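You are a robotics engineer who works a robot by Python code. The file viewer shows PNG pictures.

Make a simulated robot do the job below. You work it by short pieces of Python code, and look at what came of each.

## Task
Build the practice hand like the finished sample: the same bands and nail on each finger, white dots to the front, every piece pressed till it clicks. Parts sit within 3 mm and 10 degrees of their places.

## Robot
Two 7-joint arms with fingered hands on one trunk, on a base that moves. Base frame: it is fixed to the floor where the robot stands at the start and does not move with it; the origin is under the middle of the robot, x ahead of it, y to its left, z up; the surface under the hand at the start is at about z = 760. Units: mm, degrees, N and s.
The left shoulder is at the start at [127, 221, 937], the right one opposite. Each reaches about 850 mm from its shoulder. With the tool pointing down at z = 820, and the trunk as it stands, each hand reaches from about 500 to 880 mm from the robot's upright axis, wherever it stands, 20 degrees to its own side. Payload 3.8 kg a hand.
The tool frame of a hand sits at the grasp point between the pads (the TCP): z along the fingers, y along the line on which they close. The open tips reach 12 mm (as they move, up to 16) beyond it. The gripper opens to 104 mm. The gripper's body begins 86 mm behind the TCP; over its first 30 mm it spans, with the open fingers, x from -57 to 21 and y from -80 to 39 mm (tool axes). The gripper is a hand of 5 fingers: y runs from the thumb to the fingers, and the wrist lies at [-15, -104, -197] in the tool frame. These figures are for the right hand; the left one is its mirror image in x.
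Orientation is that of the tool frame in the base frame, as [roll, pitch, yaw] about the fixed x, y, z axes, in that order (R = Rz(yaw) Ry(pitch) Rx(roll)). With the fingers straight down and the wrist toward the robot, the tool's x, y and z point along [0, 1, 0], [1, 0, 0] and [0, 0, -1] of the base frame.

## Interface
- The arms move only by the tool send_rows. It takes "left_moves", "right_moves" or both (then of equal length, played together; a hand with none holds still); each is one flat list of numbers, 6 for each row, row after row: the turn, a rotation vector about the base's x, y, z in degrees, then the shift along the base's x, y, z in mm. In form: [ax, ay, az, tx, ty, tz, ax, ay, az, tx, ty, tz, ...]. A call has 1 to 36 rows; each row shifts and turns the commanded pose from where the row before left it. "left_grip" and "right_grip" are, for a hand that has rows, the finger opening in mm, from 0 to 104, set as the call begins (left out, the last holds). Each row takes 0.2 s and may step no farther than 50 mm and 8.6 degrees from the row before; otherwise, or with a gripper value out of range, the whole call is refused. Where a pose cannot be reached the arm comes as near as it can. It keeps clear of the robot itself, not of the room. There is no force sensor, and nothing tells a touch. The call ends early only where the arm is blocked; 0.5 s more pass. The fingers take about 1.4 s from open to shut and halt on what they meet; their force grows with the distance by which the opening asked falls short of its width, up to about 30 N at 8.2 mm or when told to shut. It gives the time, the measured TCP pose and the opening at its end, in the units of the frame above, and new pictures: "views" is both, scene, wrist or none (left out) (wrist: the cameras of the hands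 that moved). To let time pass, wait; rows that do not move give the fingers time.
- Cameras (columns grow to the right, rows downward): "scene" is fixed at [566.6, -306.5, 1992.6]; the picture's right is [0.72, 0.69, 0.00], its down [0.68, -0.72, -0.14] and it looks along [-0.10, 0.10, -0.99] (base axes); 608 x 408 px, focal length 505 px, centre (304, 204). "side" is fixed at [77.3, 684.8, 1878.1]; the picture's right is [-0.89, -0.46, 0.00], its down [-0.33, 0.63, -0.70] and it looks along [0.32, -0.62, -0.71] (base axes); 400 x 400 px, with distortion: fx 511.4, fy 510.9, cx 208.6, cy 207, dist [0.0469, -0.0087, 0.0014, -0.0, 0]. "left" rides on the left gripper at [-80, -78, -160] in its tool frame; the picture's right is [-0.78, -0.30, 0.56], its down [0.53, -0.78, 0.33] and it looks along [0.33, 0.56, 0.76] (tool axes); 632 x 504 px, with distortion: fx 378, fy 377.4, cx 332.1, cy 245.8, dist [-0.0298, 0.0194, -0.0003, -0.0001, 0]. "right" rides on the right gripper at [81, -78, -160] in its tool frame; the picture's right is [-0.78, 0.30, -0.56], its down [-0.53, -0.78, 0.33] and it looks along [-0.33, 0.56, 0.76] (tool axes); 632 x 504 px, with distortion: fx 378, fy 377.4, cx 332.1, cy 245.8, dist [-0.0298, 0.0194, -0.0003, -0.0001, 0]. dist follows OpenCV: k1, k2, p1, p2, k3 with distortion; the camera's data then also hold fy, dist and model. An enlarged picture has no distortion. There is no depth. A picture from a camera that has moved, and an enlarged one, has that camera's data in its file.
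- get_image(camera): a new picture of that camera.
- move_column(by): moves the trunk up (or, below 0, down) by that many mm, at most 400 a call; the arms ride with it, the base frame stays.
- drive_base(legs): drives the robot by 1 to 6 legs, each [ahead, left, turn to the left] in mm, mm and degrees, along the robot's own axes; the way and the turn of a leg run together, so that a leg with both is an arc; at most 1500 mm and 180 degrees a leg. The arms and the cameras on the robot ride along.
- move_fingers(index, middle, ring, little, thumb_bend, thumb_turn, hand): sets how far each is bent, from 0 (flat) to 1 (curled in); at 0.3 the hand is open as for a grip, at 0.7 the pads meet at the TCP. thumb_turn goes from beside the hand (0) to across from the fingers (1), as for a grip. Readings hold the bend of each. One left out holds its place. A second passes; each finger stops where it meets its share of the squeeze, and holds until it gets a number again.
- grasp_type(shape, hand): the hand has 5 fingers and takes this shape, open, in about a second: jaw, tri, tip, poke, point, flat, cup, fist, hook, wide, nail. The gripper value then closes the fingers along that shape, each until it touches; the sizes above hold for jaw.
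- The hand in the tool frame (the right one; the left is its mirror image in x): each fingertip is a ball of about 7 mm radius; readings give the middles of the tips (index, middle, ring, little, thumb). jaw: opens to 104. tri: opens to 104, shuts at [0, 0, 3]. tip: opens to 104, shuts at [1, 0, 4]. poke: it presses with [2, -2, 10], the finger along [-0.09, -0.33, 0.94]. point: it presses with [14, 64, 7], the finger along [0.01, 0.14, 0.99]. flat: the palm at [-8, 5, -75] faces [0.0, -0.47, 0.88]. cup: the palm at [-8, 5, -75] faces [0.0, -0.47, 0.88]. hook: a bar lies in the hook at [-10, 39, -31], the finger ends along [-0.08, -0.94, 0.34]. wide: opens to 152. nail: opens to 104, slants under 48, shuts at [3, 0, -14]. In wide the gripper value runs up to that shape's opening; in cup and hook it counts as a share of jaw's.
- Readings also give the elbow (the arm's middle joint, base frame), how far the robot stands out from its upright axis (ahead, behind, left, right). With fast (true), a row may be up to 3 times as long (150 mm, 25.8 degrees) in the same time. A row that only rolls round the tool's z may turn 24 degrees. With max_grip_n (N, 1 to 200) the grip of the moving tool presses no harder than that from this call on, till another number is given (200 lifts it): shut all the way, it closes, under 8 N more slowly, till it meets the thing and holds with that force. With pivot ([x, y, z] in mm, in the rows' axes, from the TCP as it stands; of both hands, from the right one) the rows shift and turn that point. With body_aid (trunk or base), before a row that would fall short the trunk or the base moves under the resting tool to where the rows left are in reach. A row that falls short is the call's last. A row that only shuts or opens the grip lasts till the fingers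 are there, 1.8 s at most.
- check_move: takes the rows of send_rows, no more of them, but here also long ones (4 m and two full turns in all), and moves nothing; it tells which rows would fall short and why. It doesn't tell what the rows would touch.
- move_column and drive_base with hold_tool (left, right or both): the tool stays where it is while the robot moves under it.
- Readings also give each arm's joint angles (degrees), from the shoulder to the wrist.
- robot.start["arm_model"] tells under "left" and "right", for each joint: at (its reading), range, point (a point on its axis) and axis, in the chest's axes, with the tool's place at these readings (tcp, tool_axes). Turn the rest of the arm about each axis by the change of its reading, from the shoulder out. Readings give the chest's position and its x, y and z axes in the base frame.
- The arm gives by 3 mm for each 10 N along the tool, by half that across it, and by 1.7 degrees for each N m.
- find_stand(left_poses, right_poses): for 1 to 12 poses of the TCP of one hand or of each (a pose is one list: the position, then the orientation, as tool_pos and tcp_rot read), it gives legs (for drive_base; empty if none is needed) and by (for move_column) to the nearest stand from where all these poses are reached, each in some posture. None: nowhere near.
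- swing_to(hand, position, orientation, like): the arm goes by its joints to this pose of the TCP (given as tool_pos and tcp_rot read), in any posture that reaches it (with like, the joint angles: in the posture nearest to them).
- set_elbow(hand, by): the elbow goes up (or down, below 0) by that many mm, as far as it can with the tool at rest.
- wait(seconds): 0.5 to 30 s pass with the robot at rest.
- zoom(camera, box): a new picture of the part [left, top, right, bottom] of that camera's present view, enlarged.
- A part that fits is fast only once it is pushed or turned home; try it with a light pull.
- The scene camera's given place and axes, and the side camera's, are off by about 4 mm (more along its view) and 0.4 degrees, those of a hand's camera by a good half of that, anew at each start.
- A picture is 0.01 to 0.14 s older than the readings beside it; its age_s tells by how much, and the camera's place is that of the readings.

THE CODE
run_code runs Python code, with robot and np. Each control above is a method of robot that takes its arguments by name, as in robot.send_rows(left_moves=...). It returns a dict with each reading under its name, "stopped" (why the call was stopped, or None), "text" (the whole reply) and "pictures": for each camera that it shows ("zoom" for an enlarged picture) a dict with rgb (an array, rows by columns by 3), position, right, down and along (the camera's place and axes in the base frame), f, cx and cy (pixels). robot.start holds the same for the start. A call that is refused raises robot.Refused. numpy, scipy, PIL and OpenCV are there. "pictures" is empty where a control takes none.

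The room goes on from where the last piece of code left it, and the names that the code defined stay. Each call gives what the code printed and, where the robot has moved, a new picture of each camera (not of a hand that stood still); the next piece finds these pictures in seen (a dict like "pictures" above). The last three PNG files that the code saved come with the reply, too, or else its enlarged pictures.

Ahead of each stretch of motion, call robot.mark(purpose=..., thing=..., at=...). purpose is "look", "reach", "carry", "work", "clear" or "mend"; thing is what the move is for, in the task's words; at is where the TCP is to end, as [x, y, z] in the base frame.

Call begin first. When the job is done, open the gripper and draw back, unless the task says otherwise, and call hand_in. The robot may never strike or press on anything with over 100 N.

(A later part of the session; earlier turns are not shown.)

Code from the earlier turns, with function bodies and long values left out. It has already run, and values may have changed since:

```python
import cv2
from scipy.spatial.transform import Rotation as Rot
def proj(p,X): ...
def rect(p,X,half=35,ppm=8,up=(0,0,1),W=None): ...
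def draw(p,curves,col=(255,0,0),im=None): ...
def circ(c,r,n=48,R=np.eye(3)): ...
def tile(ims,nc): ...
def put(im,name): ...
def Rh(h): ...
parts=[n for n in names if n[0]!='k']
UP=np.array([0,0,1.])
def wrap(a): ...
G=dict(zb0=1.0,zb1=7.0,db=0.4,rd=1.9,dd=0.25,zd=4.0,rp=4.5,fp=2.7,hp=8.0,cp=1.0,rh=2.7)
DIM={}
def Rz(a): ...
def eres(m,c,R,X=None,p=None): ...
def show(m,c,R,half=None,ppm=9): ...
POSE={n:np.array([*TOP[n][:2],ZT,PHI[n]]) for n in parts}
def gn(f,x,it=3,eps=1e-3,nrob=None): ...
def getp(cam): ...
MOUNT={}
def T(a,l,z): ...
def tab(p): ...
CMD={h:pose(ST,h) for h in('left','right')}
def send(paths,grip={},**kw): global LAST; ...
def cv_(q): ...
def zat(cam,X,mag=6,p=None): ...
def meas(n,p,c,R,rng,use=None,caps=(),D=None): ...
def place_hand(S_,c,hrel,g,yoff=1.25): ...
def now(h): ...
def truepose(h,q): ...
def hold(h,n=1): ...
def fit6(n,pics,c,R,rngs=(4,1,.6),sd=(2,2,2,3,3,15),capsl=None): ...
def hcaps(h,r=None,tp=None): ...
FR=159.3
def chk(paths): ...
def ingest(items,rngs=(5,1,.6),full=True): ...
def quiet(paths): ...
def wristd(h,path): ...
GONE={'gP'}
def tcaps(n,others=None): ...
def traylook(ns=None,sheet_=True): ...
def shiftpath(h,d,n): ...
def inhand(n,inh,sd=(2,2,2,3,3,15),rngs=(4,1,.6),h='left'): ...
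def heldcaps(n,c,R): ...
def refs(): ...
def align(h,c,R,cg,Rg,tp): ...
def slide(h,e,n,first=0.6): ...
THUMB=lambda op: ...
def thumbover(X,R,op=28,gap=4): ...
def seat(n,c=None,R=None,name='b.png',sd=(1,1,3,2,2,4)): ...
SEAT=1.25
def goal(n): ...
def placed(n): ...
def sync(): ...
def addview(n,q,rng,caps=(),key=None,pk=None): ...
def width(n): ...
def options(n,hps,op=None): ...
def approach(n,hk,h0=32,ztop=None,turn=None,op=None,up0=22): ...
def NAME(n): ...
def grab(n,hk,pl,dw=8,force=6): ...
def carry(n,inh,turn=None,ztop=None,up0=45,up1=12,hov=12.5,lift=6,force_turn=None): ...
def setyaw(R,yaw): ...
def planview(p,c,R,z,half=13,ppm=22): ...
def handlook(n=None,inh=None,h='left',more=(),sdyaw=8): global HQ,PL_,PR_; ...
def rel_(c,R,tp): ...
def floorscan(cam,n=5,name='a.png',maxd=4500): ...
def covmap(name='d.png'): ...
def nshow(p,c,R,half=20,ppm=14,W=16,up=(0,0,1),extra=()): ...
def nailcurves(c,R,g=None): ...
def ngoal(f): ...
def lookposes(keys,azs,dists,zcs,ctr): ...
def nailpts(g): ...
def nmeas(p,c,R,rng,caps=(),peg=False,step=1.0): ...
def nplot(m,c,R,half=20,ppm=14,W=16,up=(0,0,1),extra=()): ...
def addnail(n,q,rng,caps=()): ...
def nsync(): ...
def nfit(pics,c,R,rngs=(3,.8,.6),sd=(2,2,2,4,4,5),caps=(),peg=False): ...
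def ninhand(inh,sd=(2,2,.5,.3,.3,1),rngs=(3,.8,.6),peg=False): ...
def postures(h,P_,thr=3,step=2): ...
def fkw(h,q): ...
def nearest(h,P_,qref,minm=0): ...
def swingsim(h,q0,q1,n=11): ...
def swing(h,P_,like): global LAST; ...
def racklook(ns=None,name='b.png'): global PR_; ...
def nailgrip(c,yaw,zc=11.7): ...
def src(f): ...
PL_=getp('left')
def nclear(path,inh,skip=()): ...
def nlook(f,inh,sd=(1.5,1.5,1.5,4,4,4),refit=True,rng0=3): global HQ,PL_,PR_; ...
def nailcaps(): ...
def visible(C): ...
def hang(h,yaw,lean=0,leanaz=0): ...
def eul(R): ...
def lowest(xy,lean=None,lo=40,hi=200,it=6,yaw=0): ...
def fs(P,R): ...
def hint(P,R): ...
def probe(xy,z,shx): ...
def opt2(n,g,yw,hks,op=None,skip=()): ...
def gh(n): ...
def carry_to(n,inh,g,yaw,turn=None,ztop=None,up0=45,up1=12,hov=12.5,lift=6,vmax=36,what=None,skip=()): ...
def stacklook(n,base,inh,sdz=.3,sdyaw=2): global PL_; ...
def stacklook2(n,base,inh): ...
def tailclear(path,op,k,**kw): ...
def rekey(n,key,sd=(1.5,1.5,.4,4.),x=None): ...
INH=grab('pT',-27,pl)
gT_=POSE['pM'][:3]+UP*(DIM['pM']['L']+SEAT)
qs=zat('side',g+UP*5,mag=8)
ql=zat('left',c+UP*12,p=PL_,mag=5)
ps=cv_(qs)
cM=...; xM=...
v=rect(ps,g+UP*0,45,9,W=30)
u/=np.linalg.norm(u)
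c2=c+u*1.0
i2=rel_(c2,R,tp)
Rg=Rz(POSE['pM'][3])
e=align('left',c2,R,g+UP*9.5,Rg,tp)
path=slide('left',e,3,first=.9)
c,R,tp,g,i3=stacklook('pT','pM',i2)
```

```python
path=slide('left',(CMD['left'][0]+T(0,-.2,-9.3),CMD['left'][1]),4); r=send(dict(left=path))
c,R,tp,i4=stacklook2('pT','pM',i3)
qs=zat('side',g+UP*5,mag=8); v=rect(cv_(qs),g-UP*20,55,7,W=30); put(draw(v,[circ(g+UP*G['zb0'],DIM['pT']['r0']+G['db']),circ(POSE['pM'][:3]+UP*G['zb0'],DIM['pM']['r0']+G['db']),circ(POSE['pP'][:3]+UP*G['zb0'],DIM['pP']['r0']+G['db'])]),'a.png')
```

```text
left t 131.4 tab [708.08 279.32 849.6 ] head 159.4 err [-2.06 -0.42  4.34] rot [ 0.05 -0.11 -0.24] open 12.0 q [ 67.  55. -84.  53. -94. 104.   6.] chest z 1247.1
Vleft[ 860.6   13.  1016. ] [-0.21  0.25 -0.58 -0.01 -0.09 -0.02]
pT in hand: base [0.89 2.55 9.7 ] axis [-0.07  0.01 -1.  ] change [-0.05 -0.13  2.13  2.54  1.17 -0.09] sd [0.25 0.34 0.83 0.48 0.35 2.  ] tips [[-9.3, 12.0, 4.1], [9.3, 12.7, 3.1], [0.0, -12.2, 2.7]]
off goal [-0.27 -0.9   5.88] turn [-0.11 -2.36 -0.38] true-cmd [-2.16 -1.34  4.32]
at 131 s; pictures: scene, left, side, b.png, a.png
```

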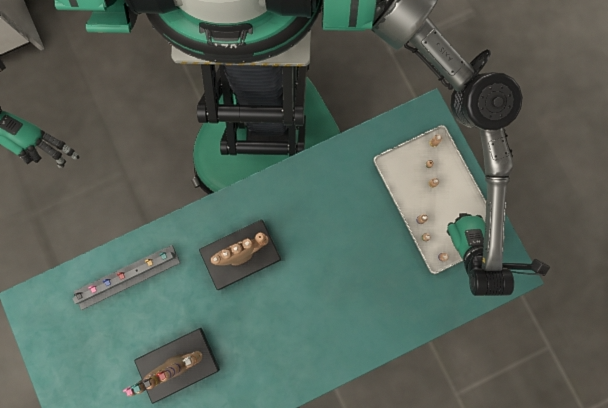

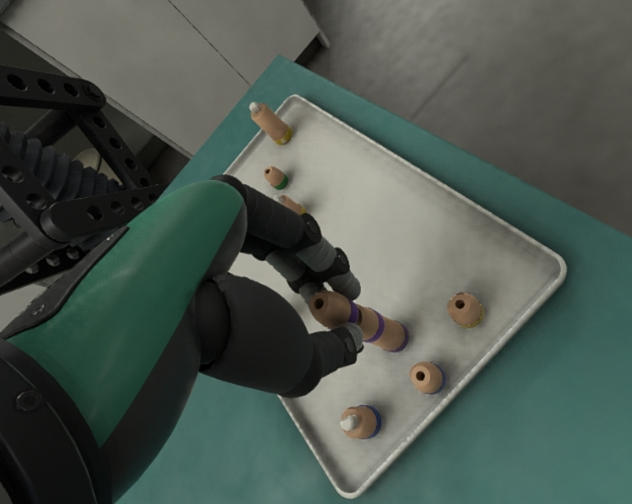

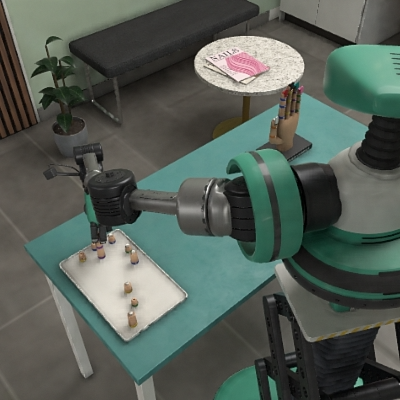

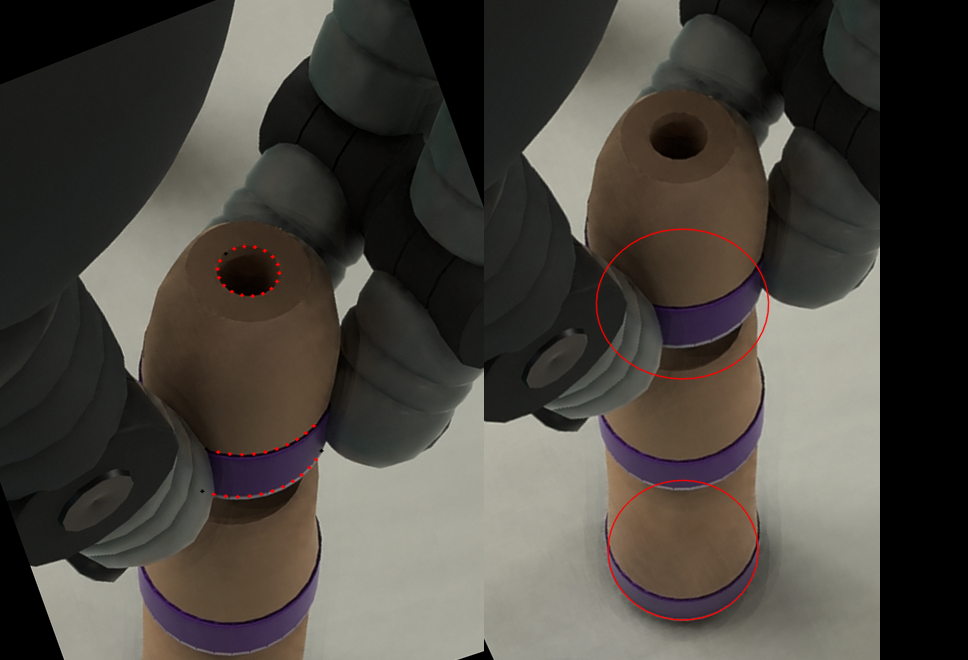

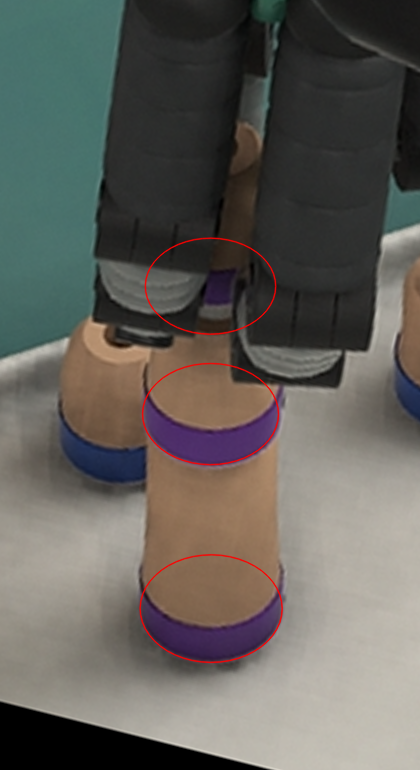

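```python
path=slide('left',(CMD['left'][0]+T(.6,.8,-10.5),CMD['left'][1]),6,first=.4)
r=send(dict(left=path),dict(left=max(.5,width('pT')-12)),max_grip_n=12)
c,R,tp,i5=stacklook2('pT','pM',i4)
qs=zat('side',g+UP*5,mag=8); v=rect(cv_(qs),g-UP*20,55,7,W=30); put(draw(v,[circ(g+UP*G['zb0'],DIM['pT']['r0']+G['db']),circ(POSE['pM'][:3]+UP*G['zb0'],DIM['pM']['r0']+G['db']),circ(POSE['pP'][:3]+UP*G['zb0'],DIM['pP']['r0']+G['db'])]),'a.png')
```

```text
left t 132.9 tab [707.42 279.93 843.  ] head 159.4 err [-3.32 -0.61  8.24] rot [ 0.05 -0.11 -0.24] open 12.9 q [ 66.  54. -84.  51. -94. 104.   4.] chest z 1250.1
Vleft[ 861.3   13.5 1010.6] [-0.07  0.1  -0.08 -0.02 -0.03  0.02]
pT in hand: base [1.12 2.83 7.17] axis [-0.04  0.11 -0.99] change [ 0.39 -0.26  2.51  5.82  1.36 -0.14] sd [0.29 0.37 0.85 0.55 0.35 2.  ] tips [[-8.5, 11.0, 3.1], [8.4, 12.4, 3.0], [1.3, -11.1, 1.9]]
off goal [-0.59 -0.27  2.57] turn [-0.55 -8.32 -0.51] true-cmd [-2.6  -1.22  9.  ]
at 133 s; pictures: scene, left, side, b.png, a.png
```

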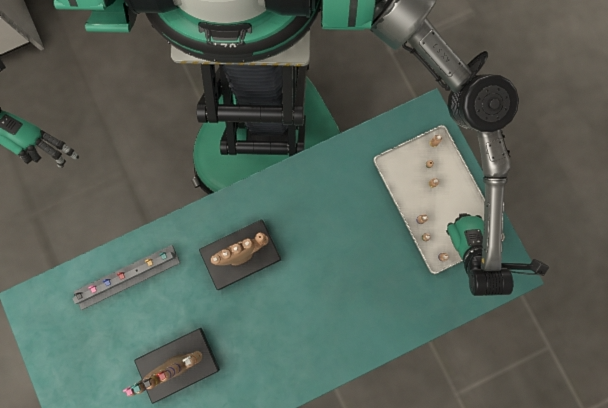

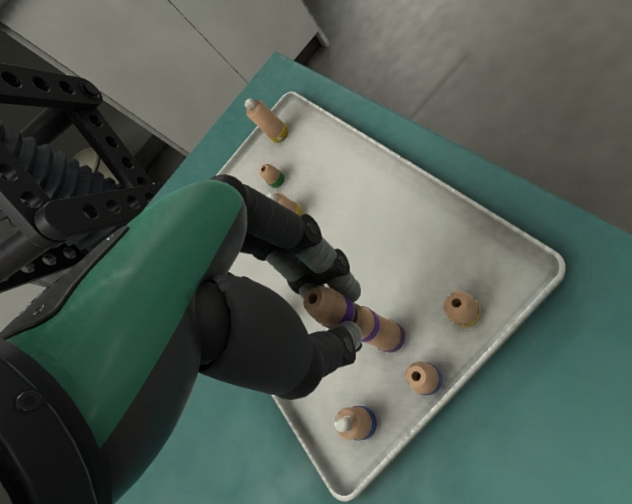

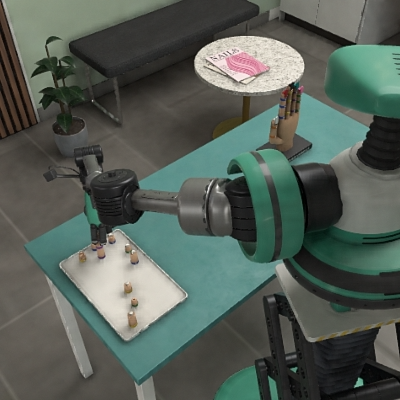

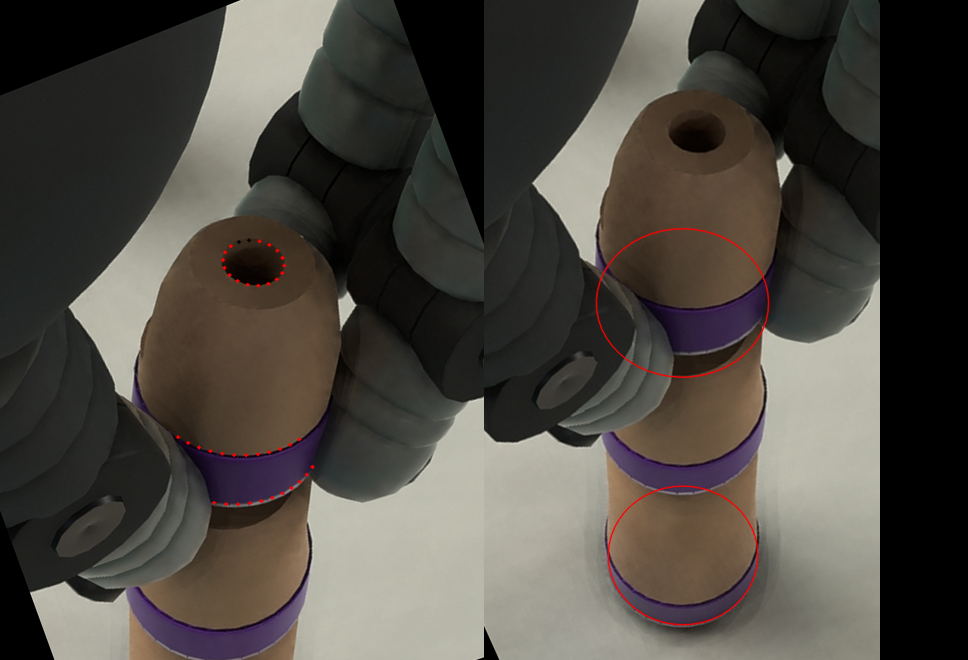

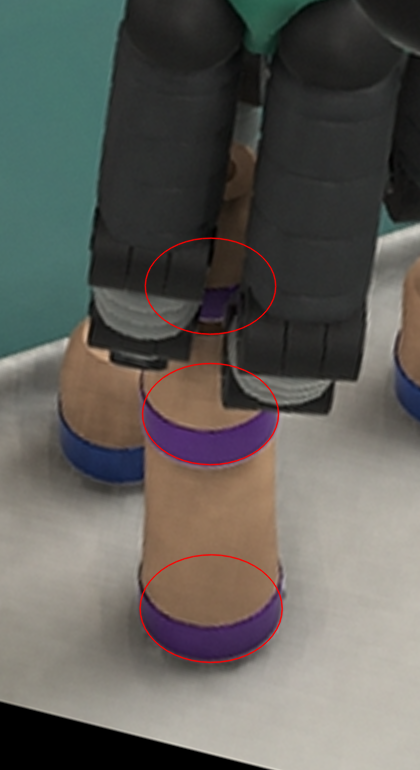

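```python
robot.mark(purpose='mend',thing='purple tip',at=[float(x) for x in g+UP*16])
send(dict(left=shiftpath('left',UP*7.5,2)),dict(left=width('pT')-6),max_grip_n=8)
send(dict(left=hold('left')),dict(left=width('pT')+8))
_,pw,Rw=place_hand(np.zeros((1,4)),g+UP*2.5,159.3,10,-0.3)
path=slide('left',(pw-T(-2,-.5,.9),Rw),3,first=1); send(dict(left=path))
PL_=getp('left'); hc=hcaps('left',tp=now('left'))
rekey('pP','SpP2',sd=(1.5,1.5,.3,10)); rekey('pM','SpM2',sd=(1.5,1.5,.3,10))
it=[(k,zat('left',POSE[k][:3]+UP*DIM[k]['L']*.55,p=PL_,mag=5),tcaps(k)+hc+heldcaps('pT',g+UP*2,Rz(0))) for k in parts if k not in GONE and k!='bP']
ms=ingest(it); tp=truepose('left',PL_)
ql=zat('left',g+UP*12,p=PL_,mag=5); qs=zat('side',g+UP*5,mag=8)
c,R,x,s,m2=fit6('pT',[cv_(ql)],POSE['pM'][:3]+UP*(DIM['pM']['L']+SEAT+3),Rz(POSE['pM'][3]),(4,1,.6),(.4,.4,3,6,6,1),hcaps('left',tp=tp))
g=POSE['pM'][:3]+UP*(DIM['pM']['L']+SEAT); print(tab(c-g),x,tab(POSE['pM'][:3]),POSE['pM'][3],rel_(c,R,tp))
v=rect(cv_(qs),g-UP*20,55,7,W=30); put(draw(v,[circ(g+UP*G['zb0'],DIM['pT']['r0']+G['db']),circ(POSE['pM'][:3]+UP*G['zb0'],DIM['pM']['r0']+G['db']),circ(POSE['pP'][:3]+UP*G['zb0'],DIM['pP']['r0']+G['db'])]),'a.png'); put(show(m2[0],c,R,30,10),'b.png')
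```

```text
left t 133.7 tab [710.07 280.28 843.4 ] head 159.3 err [-0.67 -0.26  1.14] rot [-0.04 -0.07 -0.34] open 11.3 q [ 66.  55. -84.  52. -94. 104.   5.] chest z 1249.6
left t 135.2 tab [708.2  280.97 843.1 ] head 159.3 err [-2.54  0.43  0.84] rot [-0.01  0.02 -0.33] open 22.8 q [ 66.  55. -84.  51. -94. 104.   5.] chest z 1249.7
left t 136.2 tab [705.44 280.35 849.6 ] head 159.4 err [-2.36 -0.35  0.81] rot [ 0.25 -0.2   0.1 ] open 23.4 q [ 67.  54. -83.  49. -92. 106.   1.] chest z 1249.7
Vleft[ 871.    21.6 1010.2] [-0.06  0.01  0.7   0.01 -0.04 -0.02]
[-0.08  0.02  4.59] [ 0.   -0.08  1.59  7.32  2.42 -0.02] [706.46 280.06 806.83] 235.75447573091736 (array([ 0.08, -0.57, 11.65]), array([[ 0.99, -0.12,  0.05],
       [-0.13, -0.98,  0.12],
       [ 0.04, -0.13, -0.99]]))
at 136 s; pictures: scene, left, side, a.png, b.png
```

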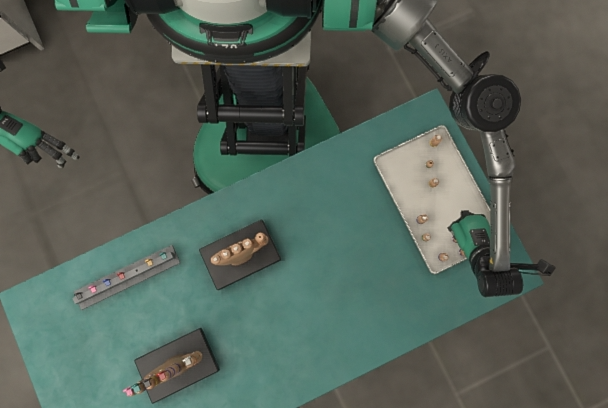

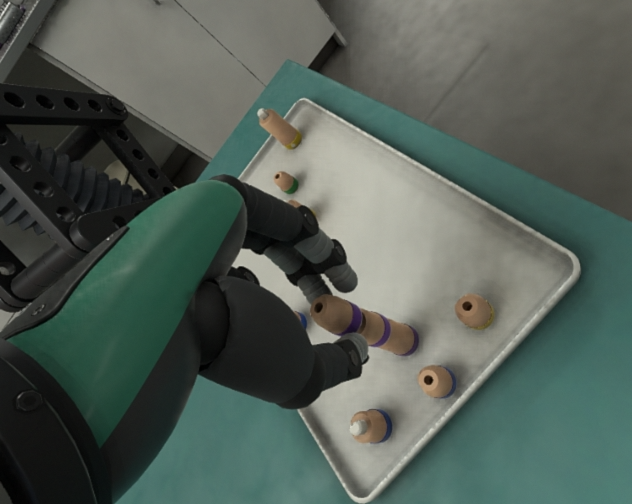

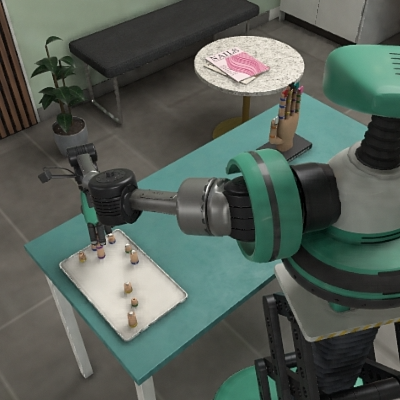

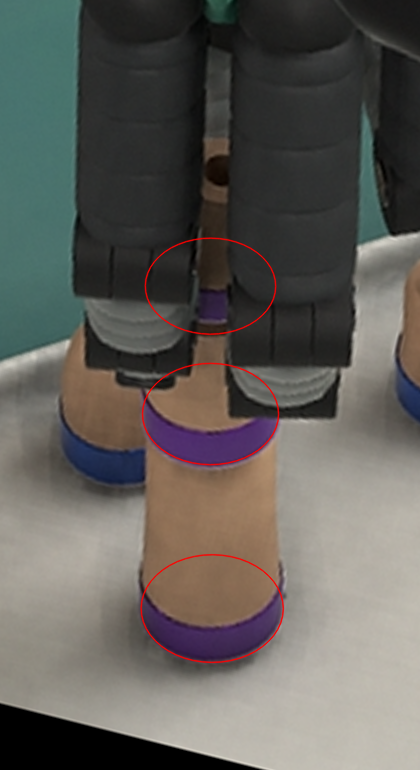

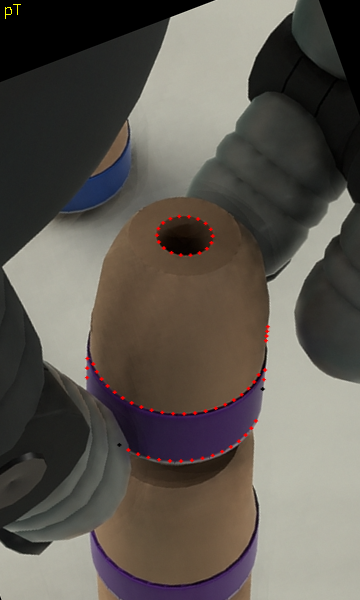

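```python
send(dict(left=hold('left')),dict(left=3),max_grip_n=16)
inh=rel_(c,R,tp); i6,im=inhand('pT',inh,sd=(1.5,1.5,.5,4,4,1)); tp=now('left'); tp=(tp[0]+truepose('left',PL_)[0]-(np.array(PL_['position'])-tp[1]@MOUNT['left'][0]),tp[1])
c,R=tp[0]+tp[1]@i6[0],tp[1]@i6[1]; print(tab(c-g),tab(R@UP))
ax=np.cross(R@UP,UP); dR=Rot.from_rotvec(ax/np.linalg.norm(ax)*np.arcsin(np.linalg.norm(ax))).as_matrix()
e=align('left',c,R,np.r_[g[:2],c[2]-2.0],dR@R,tp)
path=slide('left',e,4,first=1); assert chk(dict(left=path)); send(dict(left=path))
c,R,tp,i7=stacklook2('pT','pM',i6)
qs=zat('side',g+UP*5,mag=8); v=rect(cv_(qs),g-UP*20,55,7,W=30); put(draw(v,[circ(g+UP*G['zb0'],DIM['pT']['r0']+G['db']),circ(POSE['pM'][:3]+UP*G['zb0'],DIM['pM']['r0']+G['db']),circ(POSE['pP'][:3]+UP*G['zb0'],DIM['pP']['r0']+G['db'])]),'a.png')
```

```text
left t 137.3 tab [705.18 280.47 849.4 ] head 159.4 err [-2.62 -0.23  0.61] rot [ 0.47 -0.18  0.1 ] open 10.1 q [ 67.  54. -83.  49. -92. 106.   1.] chest z 1249.5
pT in hand: base [-0.33  0.76 11.23] axis [ 0.16  0.1  -0.98] change [-0.59 -1.21  0.55 -0.52  6.45 -0.04] sd [0.17 0.28 0.4  0.5  0.32 1.  ] tips [[-8.9, 10.9, 3.9], [9.5, 11.2, 3.9], [-0.1, -14.2, 3.8]]
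[-1.27  0.84  4.61] [-0.15 -0.12  0.98]
left t 139.2 tab [707.09 281.94 847.5 ] head 158.7 err [-3.67  0.69  0.93] rot [ 0.5  -0.66 -0.21] open 10.6 q [ 69.  34. -84.   7. -94. 112. -26.] chest z 1249.8
Vleft[898.3  30.1 985.2] [ 0.34  0.03 -0.82 -0.02 -0.02 -0.03]
pT in hand: base [-0.28  0.81 10.12] axis [ 0.16  0.11 -0.98] change [-0.12  0.08  1.1   0.71 -0.38 -0.06] sd [0.29 0.35 0.52 0.63 0.4  1.99] tips [[-8.2, 10.3, 3.4], [10.2, 11.6, 5.0], [0.1, -12.3, 1.9]]
off goal [-0.5   0.28  5.  ] turn [-0.48 -1.09 -0.02] true-cmd [-2.73 -0.28  2.25]
at 139 s; pictures: scene, left, side, b.png, a.png
```

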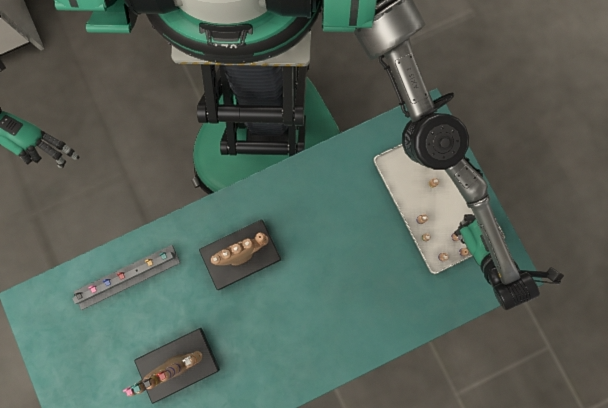

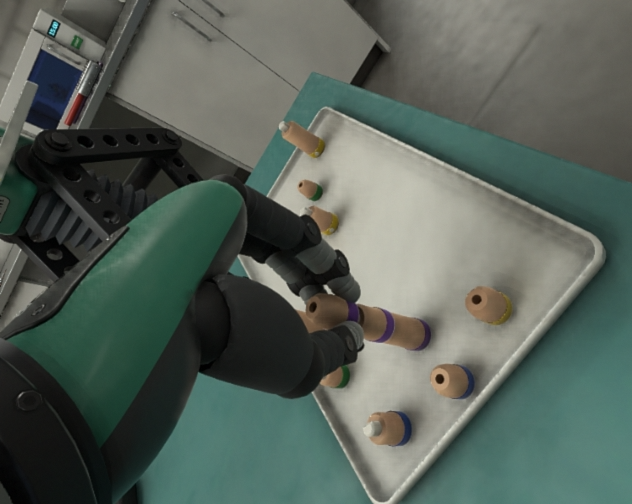

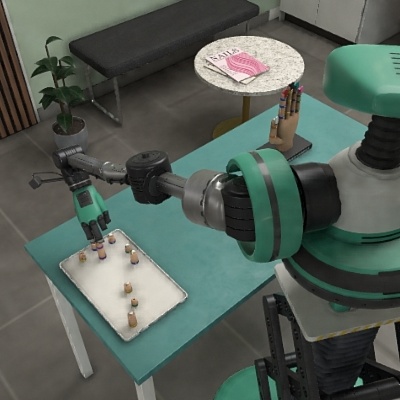

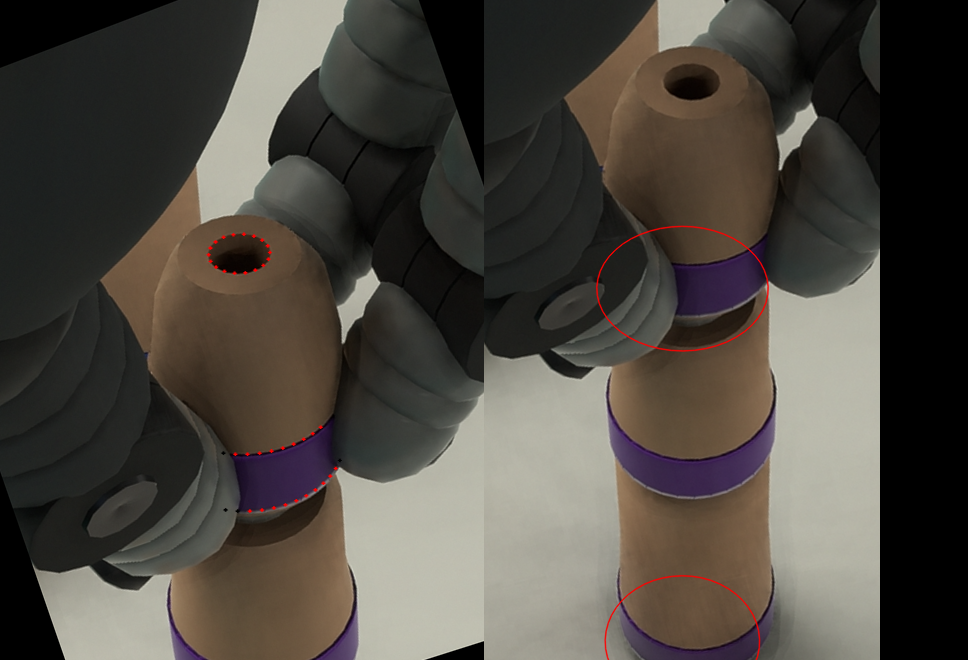

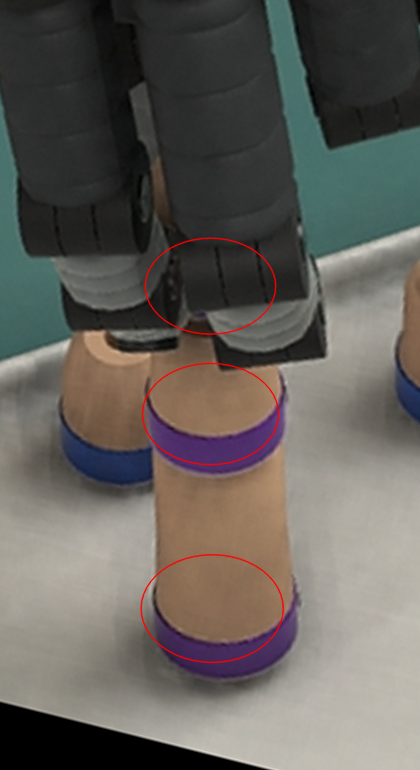

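```python
def stackfit(top=False):
    PL=getp('left'); tp=truepose('left',PL); hc=hcaps('left',tp=tp); c0=POSE['pP'][:3]
    ql=zat('left',c0+UP*20,p=PL,mag=4.5); qs=zat('side',c0+UP*30,mag=8)
    cP,RP,x,s,ms=fit6('pP',[cv_(ql),cv_(qs)],c0,Rz(POSE['pP'][3]),(5,1.2,.6),(4,4,.4,4,4,1),hc+heldcaps('pM',POSE['pM'][:3],Rz(0)))
    print('pP',tab(cP),'axis',tab(RP@UP),x); put(tile([show(m,cP,RP,40,8) for m in ms],2),'a.png'); return cP,RP
cP,RP=stackfit()
d=(cP-c); d[2]=0; print('tip foot',tab(c),'shift needed',tab(d))
for tn in(-15,-25,-40,40,60):
    s=CMD['left']; piv=c; path=[]
    for t in np.linspace(0,1,abs(tn)//7+3)[1:]: path.append((piv+d*min(1,2*t)+Rz(tn*t)@(s[0]-piv),Rz(tn*t)@s[1]))
    path+=[(path[-1][0]-UP*z,path[-1][1]) for z in(5,10,15)]
    print(tn,wristd('left',path).round()[[0,-4,-1]],quiet(dict(left=path)).split('\n')[0][:200])
```

```text
pP [701.4  279.55 765.25] axis [0.07 0.01 1.  ] [ 1.58 -4.54  0.88 -3.48 -1.75  0.02]
tip foot [705.96 280.34 838.89] shift needed [-4.56 -0.79  0.  ]
-15 [625. 613. 619.] every row is in reach
-25 [625. 602. 607.] every row is in reach
-40 [625. 580. 586.] every row is in reach
40 [632. 628. 634.] left hand would fall short: row 3, 9 (row 3: the arm is stretched; short by 2.0 mm and 6.0 degrees; the last pose is in reach with the trunk moved by -100.0 mm; with body_aid the robot looks for a pla
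60 [633. 612. 618.] left hand would fall short: row 2 (row 2: the arm is stretched; short by 2.0 mm and 6.0 degrees; another posture of the arm reaches the last pose; with body_aid the robot looks for a place from which
at 139 s; pictures: scene, side, a.png
```

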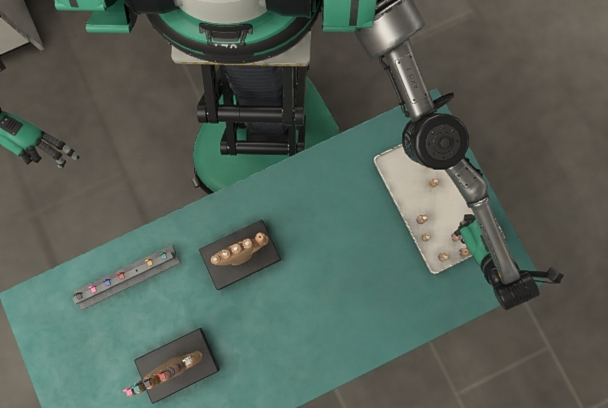

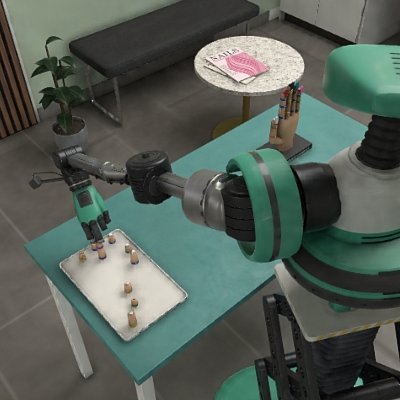

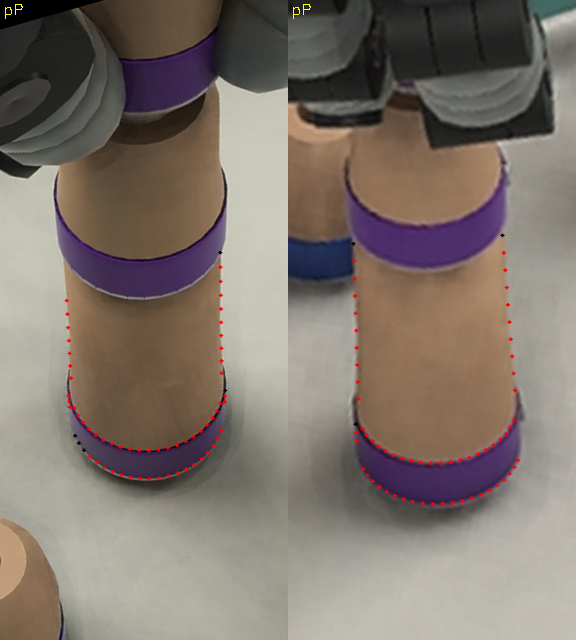

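```python
s=CMD['left']; tn=-22; piv=c+(s[0]-tp[0]); path=[(piv+d*min(1,1.6*t)-UP*0.5*t+Rz(tn*t)@(s[0]-piv),Rz(tn*t)@s[1]) for t in np.linspace(0,1,7)[1:]]
assert chk(dict(left=path)); send(dict(left=path))
rekey('pP','SpP3',x=np.r_[cP[:2],764.6,POSE['pP'][3]+tn]); rekey('pM','SpM3',x=np.r_[cP[:2],806.8,POSE['pM'][3]+tn])
c,R,tp,i8=stacklook2('pT','pM',i7); cP,RP=stackfit(); print('tip foot',tab(c),tab(c-cP))
```

```text
left t 140.9 tab [703.01 280.29 848.  ] head 136.9 err [-3.27  0.66  1.93] rot [ 0.21 -0.8  -0.01] open 10.7 q [ 70.  50. -92.  44. -94. 108. -25.] chest z 1249.7
Vleft[890.1 -22.7 984.8] [ 0.05 -0.91 -0.4   0.03 -0.02  0.05]
pT in hand: base [-0.42  0.76  9.9 ] axis [ 0.17  0.1  -0.98] change [-0.16  0.09  0.19 -0.49  0.72  0.01] sd [0.28 0.35 0.51 0.6  0.4  1.99] tips [[-8.2, 10.3, 3.4], [10.2, 11.6, 5.0], [0.1, -12.3, 1.9]]
off goal [-0.25  0.19  4.94] turn [ 0.13 -0.89  0.24] true-cmd [-3.16 -0.18  2.47]
pP [699.24 281.18 765.08] axis [ 0.03 -0.02  1.  ] [-0.01 -2.7   0.48 -2.06 -0.23 -0.04]
tip foot [701.14 279.74 838.8 ] [ 1.9  -1.44 73.72]
at 141 s; pictures: scene, left, side, b.png, a.png
```

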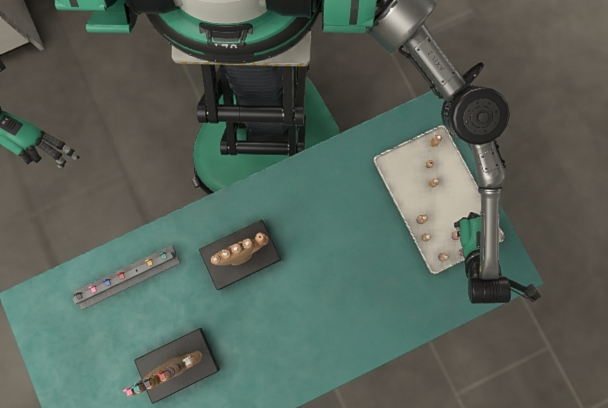

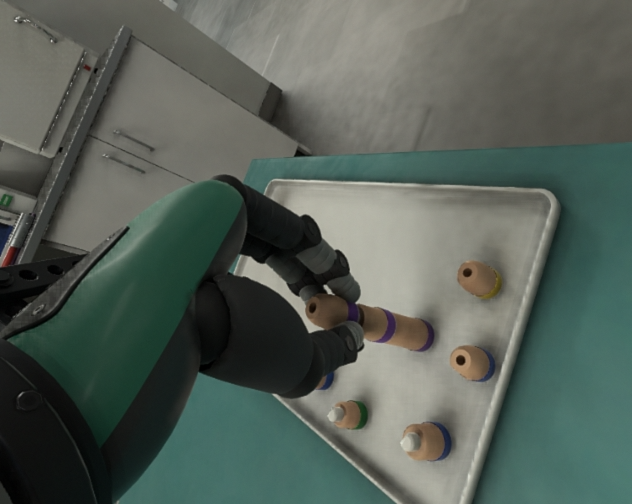

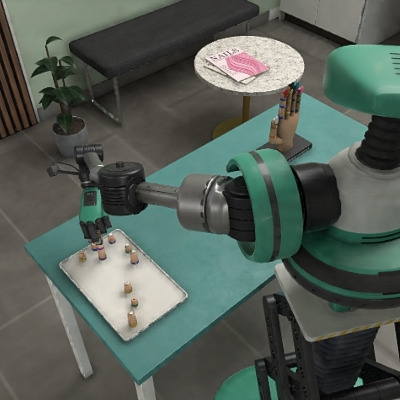

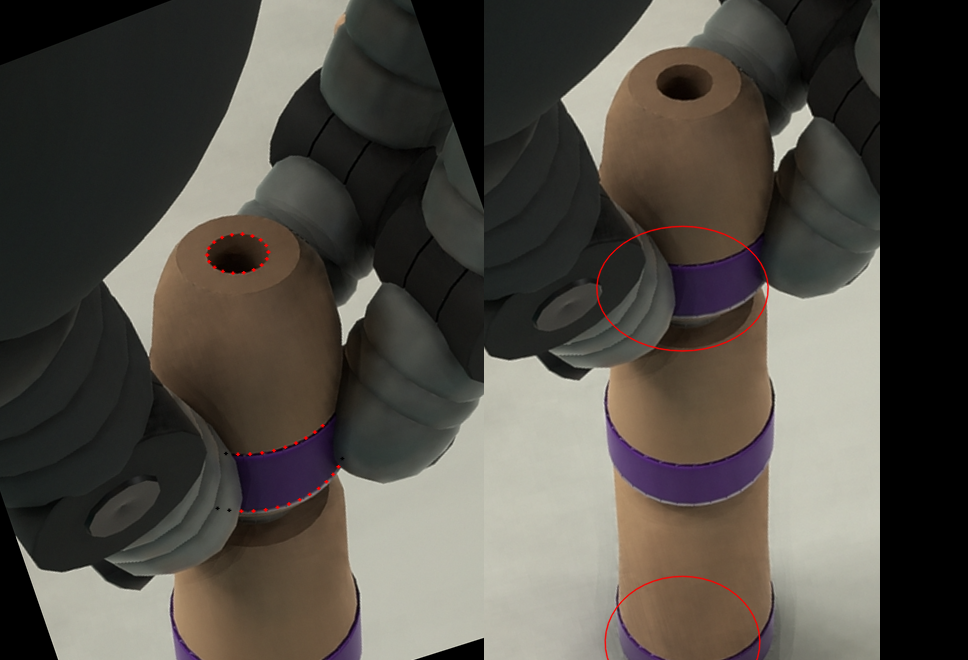

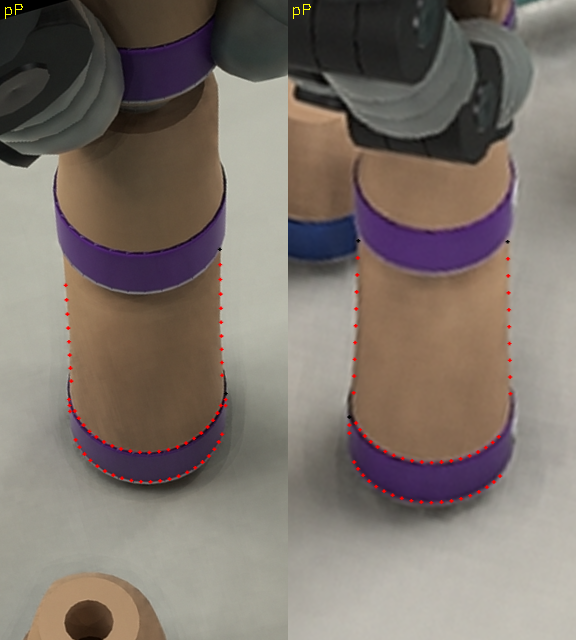

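```python
robot.mark(purpose='work',thing='purple tip onto the purple middle piece',at=[float(x) for x in tp[0]-UP*5])
path=slide('left',(CMD['left'][0]+T(-1.0,1.4,-11),CMD['left'][1]),6,first=.4); assert chk(dict(left=path))
send(dict(left=path),dict(left=2),max_grip_n=20)
rekey('pP','SpP4',x=np.r_[cP[:2],764.6,POSE['pP'][3]]); rekey('pM','SpM4',x=np.r_[cP[:2],806.8,POSE['pM'][3]])
c,R,tp,i9=stacklook2('pT','pM',i8); cP,RP=stackfit(); print('tip foot',tab(c),tab(c-cP))
```

```text
left t 142.3 tab [702.35 281.75 840.8 ] head 137.0 err [-2.93  0.72  5.73] rot [ 0.28 -0.73  0.08] open 10.6 q [ 70.  49. -92.  42. -94. 108. -26.] chest z 1250.7
Vleft[890.2 -19.3 978.5] [ 0.27  0.67 -0.59 -0.02  0.01  0.05]
pT in hand: base [0.65 1.27 7.82] axis [ 0.09  0.06 -0.99] change [ 0.66 -0.38  2.27 -2.73 -4.27  0.02] sd [0.32 0.39 0.55 0.56 0.42 1.99] tips [[-8.2, 10.3, 3.4], [9.2, 12.0, 3.2], [2.3, -10.5, 1.8]]
off goal [ 0.47 -0.1   0.51] turn [-1.73  3.87  0.34] true-cmd [-2.85  0.09  6.77]
pP [699.21 281.07 764.71] axis [0.01 0.   1.  ] [ 0.1   0.04  0.11 -0.47 -0.44 -0.06]
tip foot [699.72 281.08 834.36] [ 0.5   0.01 69.65]
at 142 s; pictures: scene, left, side, b.png, a.png
```

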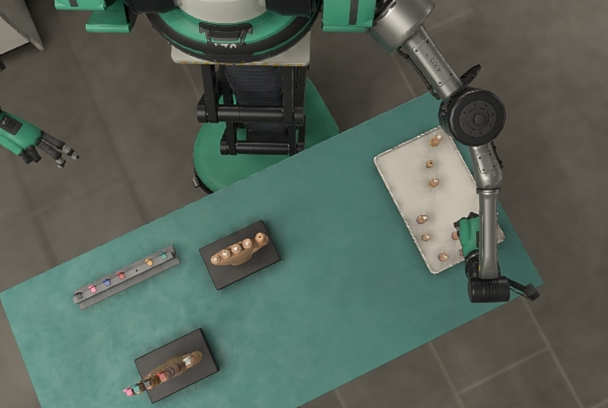

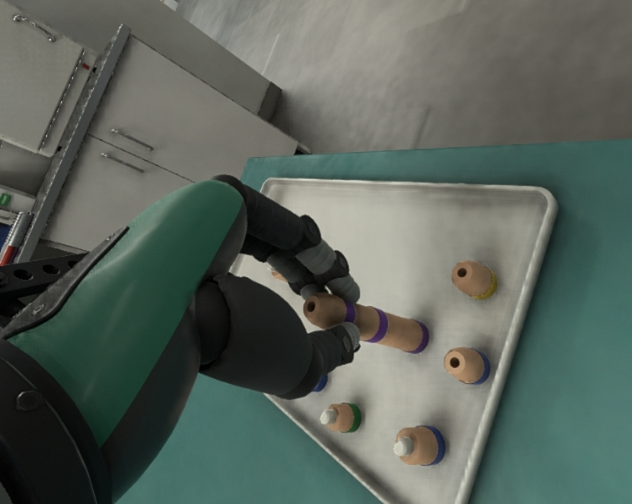

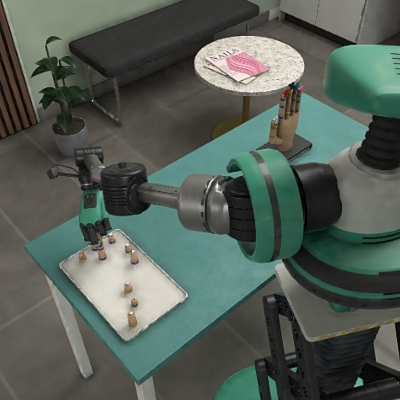

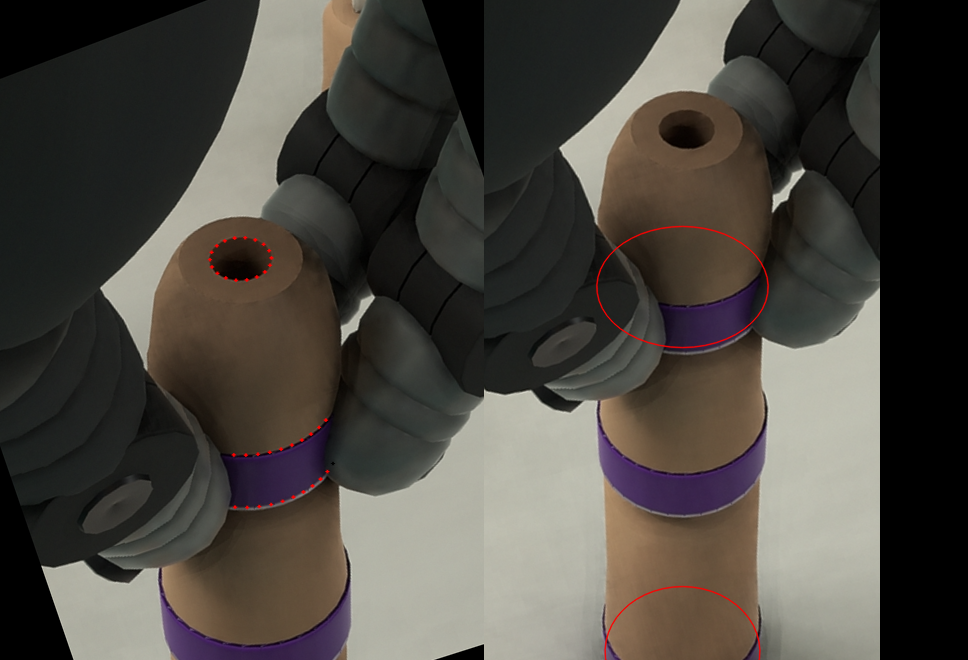

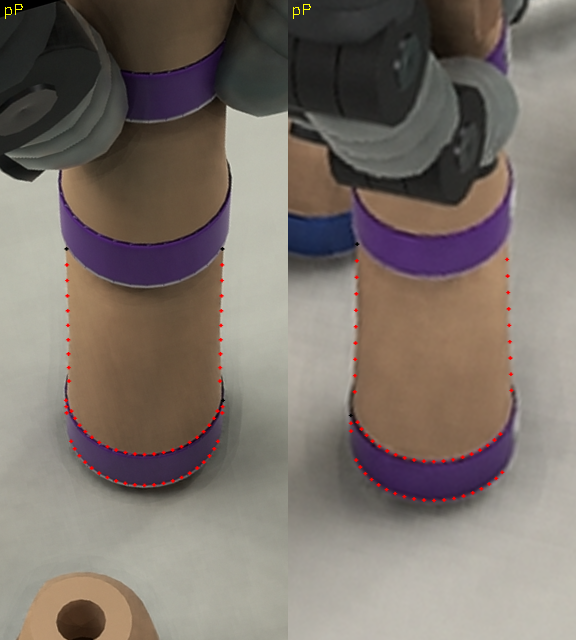

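```python
s=CMD['left']; ax=np.cross(R@UP,UP); dR=Rot.from_rotvec(ax*0.6).as_matrix()
e=align('left',c,R,np.r_[cP[:2],c[2]-4],dR@R,tp); path=slide('left',e,4,first=.7); assert chk(dict(left=path)); send(dict(left=path))
c,R,tp,i10=stacklook2('pT','pM',i9); cP,RP=stackfit(); print('tip foot',tab(c),tab(c-cP))
```

```text
left t 143.4 tab [701.73 280.56 839.  ] head 136.9 err [-2.74 -0.33  7.83] rot [ 0.42 -0.83 -0.19] open 10.6 q [ 70.  51. -92.  47. -95. 106. -22.] chest z 1249.0
Vleft[882.6 -21.8 982.4] [ 0.32 -0.26 -0.35 -0.07  0.08  0.  ]
pT in hand: base [0.19 2.06 6.19] axis [ 0.1   0.07 -0.99] change [-0.7  -0.6   1.63  0.55  0.25 -0.05] sd [0.28 0.36 0.58 0.61 0.44 1.99] tips [[-9.5, 10.0, 3.1], [10.0, 11.4, 3.0], [1.5, -11.0, 2.1]]
off goal [0.13 0.05 0.03] turn [-0.76  0.83  0.06] true-cmd [-2.66 -0.71  8.68]
pP [699.13 281.08 764.67] axis [0.01 0.   1.  ] [ 0.15 -0.03  0.07 -0.35 -0.44 -0.03]
tip foot [699.38 281.23 833.89] [ 0.24  0.15 69.22]
at 143 s; pictures: scene, side, b.png, a.png
```

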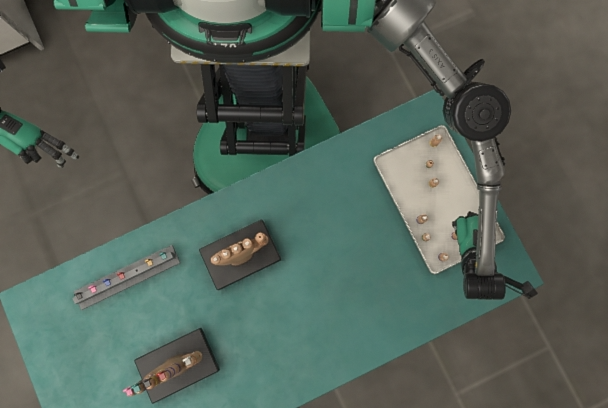

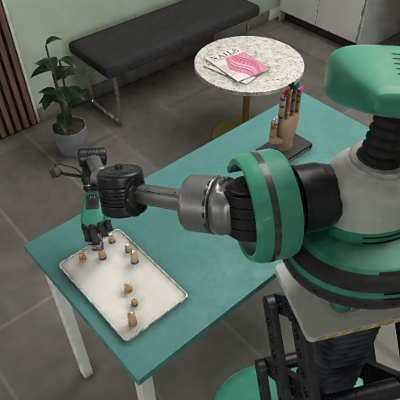

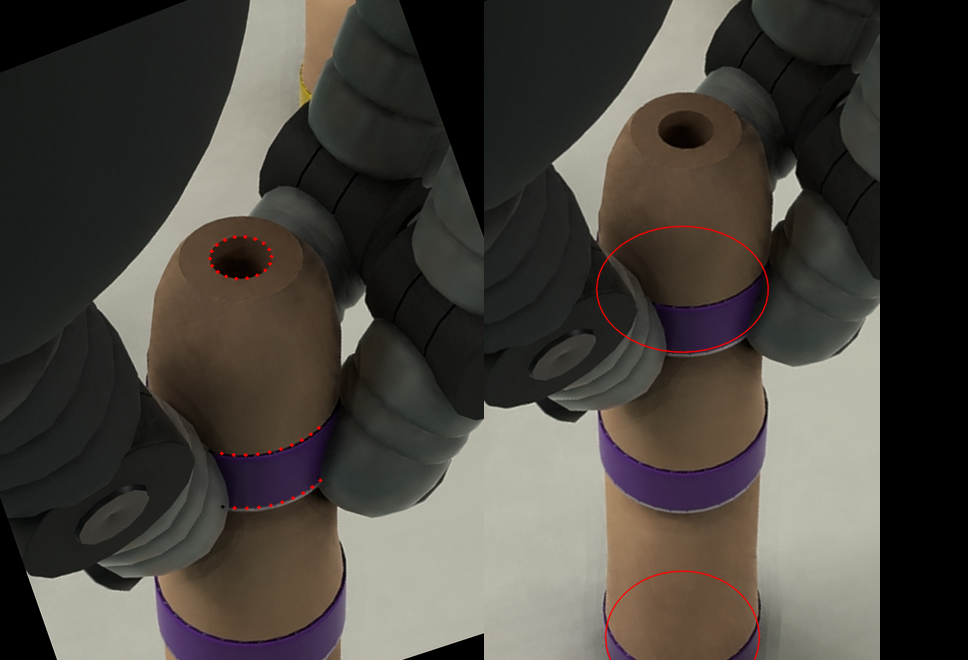

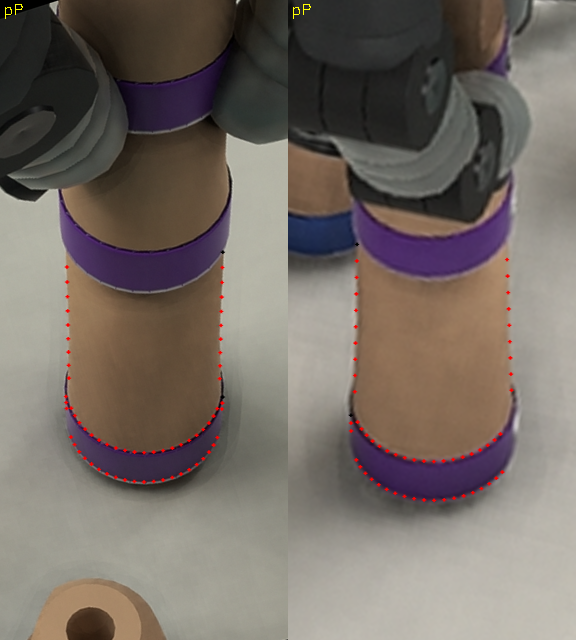

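```python
XS=T(450,20,760)
robot.mark(purpose='carry',thing='assembled purple finger',at=[float(x) for x in XS+UP*76])
send(dict(left=shiftpath('left',UP*8,2)),dict(left=width('pT')-8),max_grip_n=8)
send(dict(left=shiftpath('left',UP*6,2)))
def stickfit(c0,R0_,cams=('left','side'),sd=(4,4,4,5,5,8),ns=('pP','pM','pT'),rngs=(5,1.2,.6),hc=None,name='a.png',pics=None):
    """the clicked purple finger as one body"""
    off={'pP':0,'pM':DIM['pP']['L']+SEAT,'pT':DIM['pP']['L']+DIM['pM']['L']+2*SEAT}; x=np.zeros(6)
    if hc is None: hc=hcaps('left',tp=now('left'))
    if pics is None:
        pics=[zat(cam,c0+R0_@UP*45,mag=3.3 if cam in('left','right') else 7) for cam in cams]; pics=[cv_(q) for q in pics if q is not None]
    def P(x,n):
        R=R0_@Rot.from_rotvec(np.radians([x[3],x[4],0])).as_matrix()@Rz(x[5]); return c0+R0_@x[:3]+R@UP*off[n],R
    for rng in rngs:
        ms=[(n,meas(n,p,*P(x,n),rng,caps=hc+sum([heldcaps(k,*P(x,k)) for k in off if off[k]>off[n]],[]),use=None if n=='pT' else('limb','blimb','btop','bbot','dot'))) for p in pics for n in ns]
        def f(x): return np.r_[np.concatenate([eres(m,*P(x,n)) for n,m in ms])*(0.25 if rng>2 else 0.6),x/np.array(sd)]
        x,r,s=gn(f,x,2,nrob=6)
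    c,R=P(x,'pP'); ims=[]
    for p in pics:
        v=rect(p,c+R@UP*47,55,7,W=25); im=v['rgb'].copy()
        for n,m in ms:
            if m['p'] is p:
                for X,ok,W in zip(m['X']@R.T+P(x,n)[0],m['ok'],m['W']):
                    if ok: cv2.circle(im,tuple(np.round(proj(v,X)*16).astype(int)),20,(255,0,0) if W>0 else (0,0,0),-1,cv2.LINE_AA,4)
        ims.append(im)
    put(tile(ims,len(ims)),name); print('stick foot',tab(c),'axis',tab(R@UP*57.3),'dot rel',round(wrap(np.degrees(np.arctan2(R[1,0],R[0,0]))-FR+180),1),'sd',s); return c,R
for k in('pP','pM'): GONE.add(k)
pl=traylook(sheet_=False); tp=truepose('left',pl)
cS,RS=stickfit(cP+UP*5,RP); SIH=rel_(cS,RS,tp); print(SIH)
```

```text
left t 144.3 tab [700.54 281.17 840.4 ] head 136.8 err [-3.94  0.29  1.23] rot [ 0.21 -0.91 -0.26] open 10.6 q [ 70.  52. -92.  48. -95. 106. -21.] chest z 1249.3
left t 145.2 tab [701.85 280.81 845.9 ] head 136.8 err [-2.63 -0.07  0.73] rot [ 0.2  -0.77 -0.28] open 13.0 q [ 70.  52. -92.  49. -95. 107. -21.] chest z 1249.3
Vleft[883.7 -20.7 989.7] [-0.55  0.41  0.12 -0.03 -0.06 -0.01]
stick foot [696.87 280.01 770.59] axis [ 2.49  1.54 57.23] dot rel -118.8 sd [0.05 0.04 0.04 0.05 0.05 3.7 ]
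(array([-5.41, -2.57, 76.65]), array([[ 0.97, -0.24,  0.07],
       [-0.24, -0.97,  0.06],
       [ 0.05, -0.07, -1.  ]]))
at 145 s; pictures: scene, left, side, a.png
```

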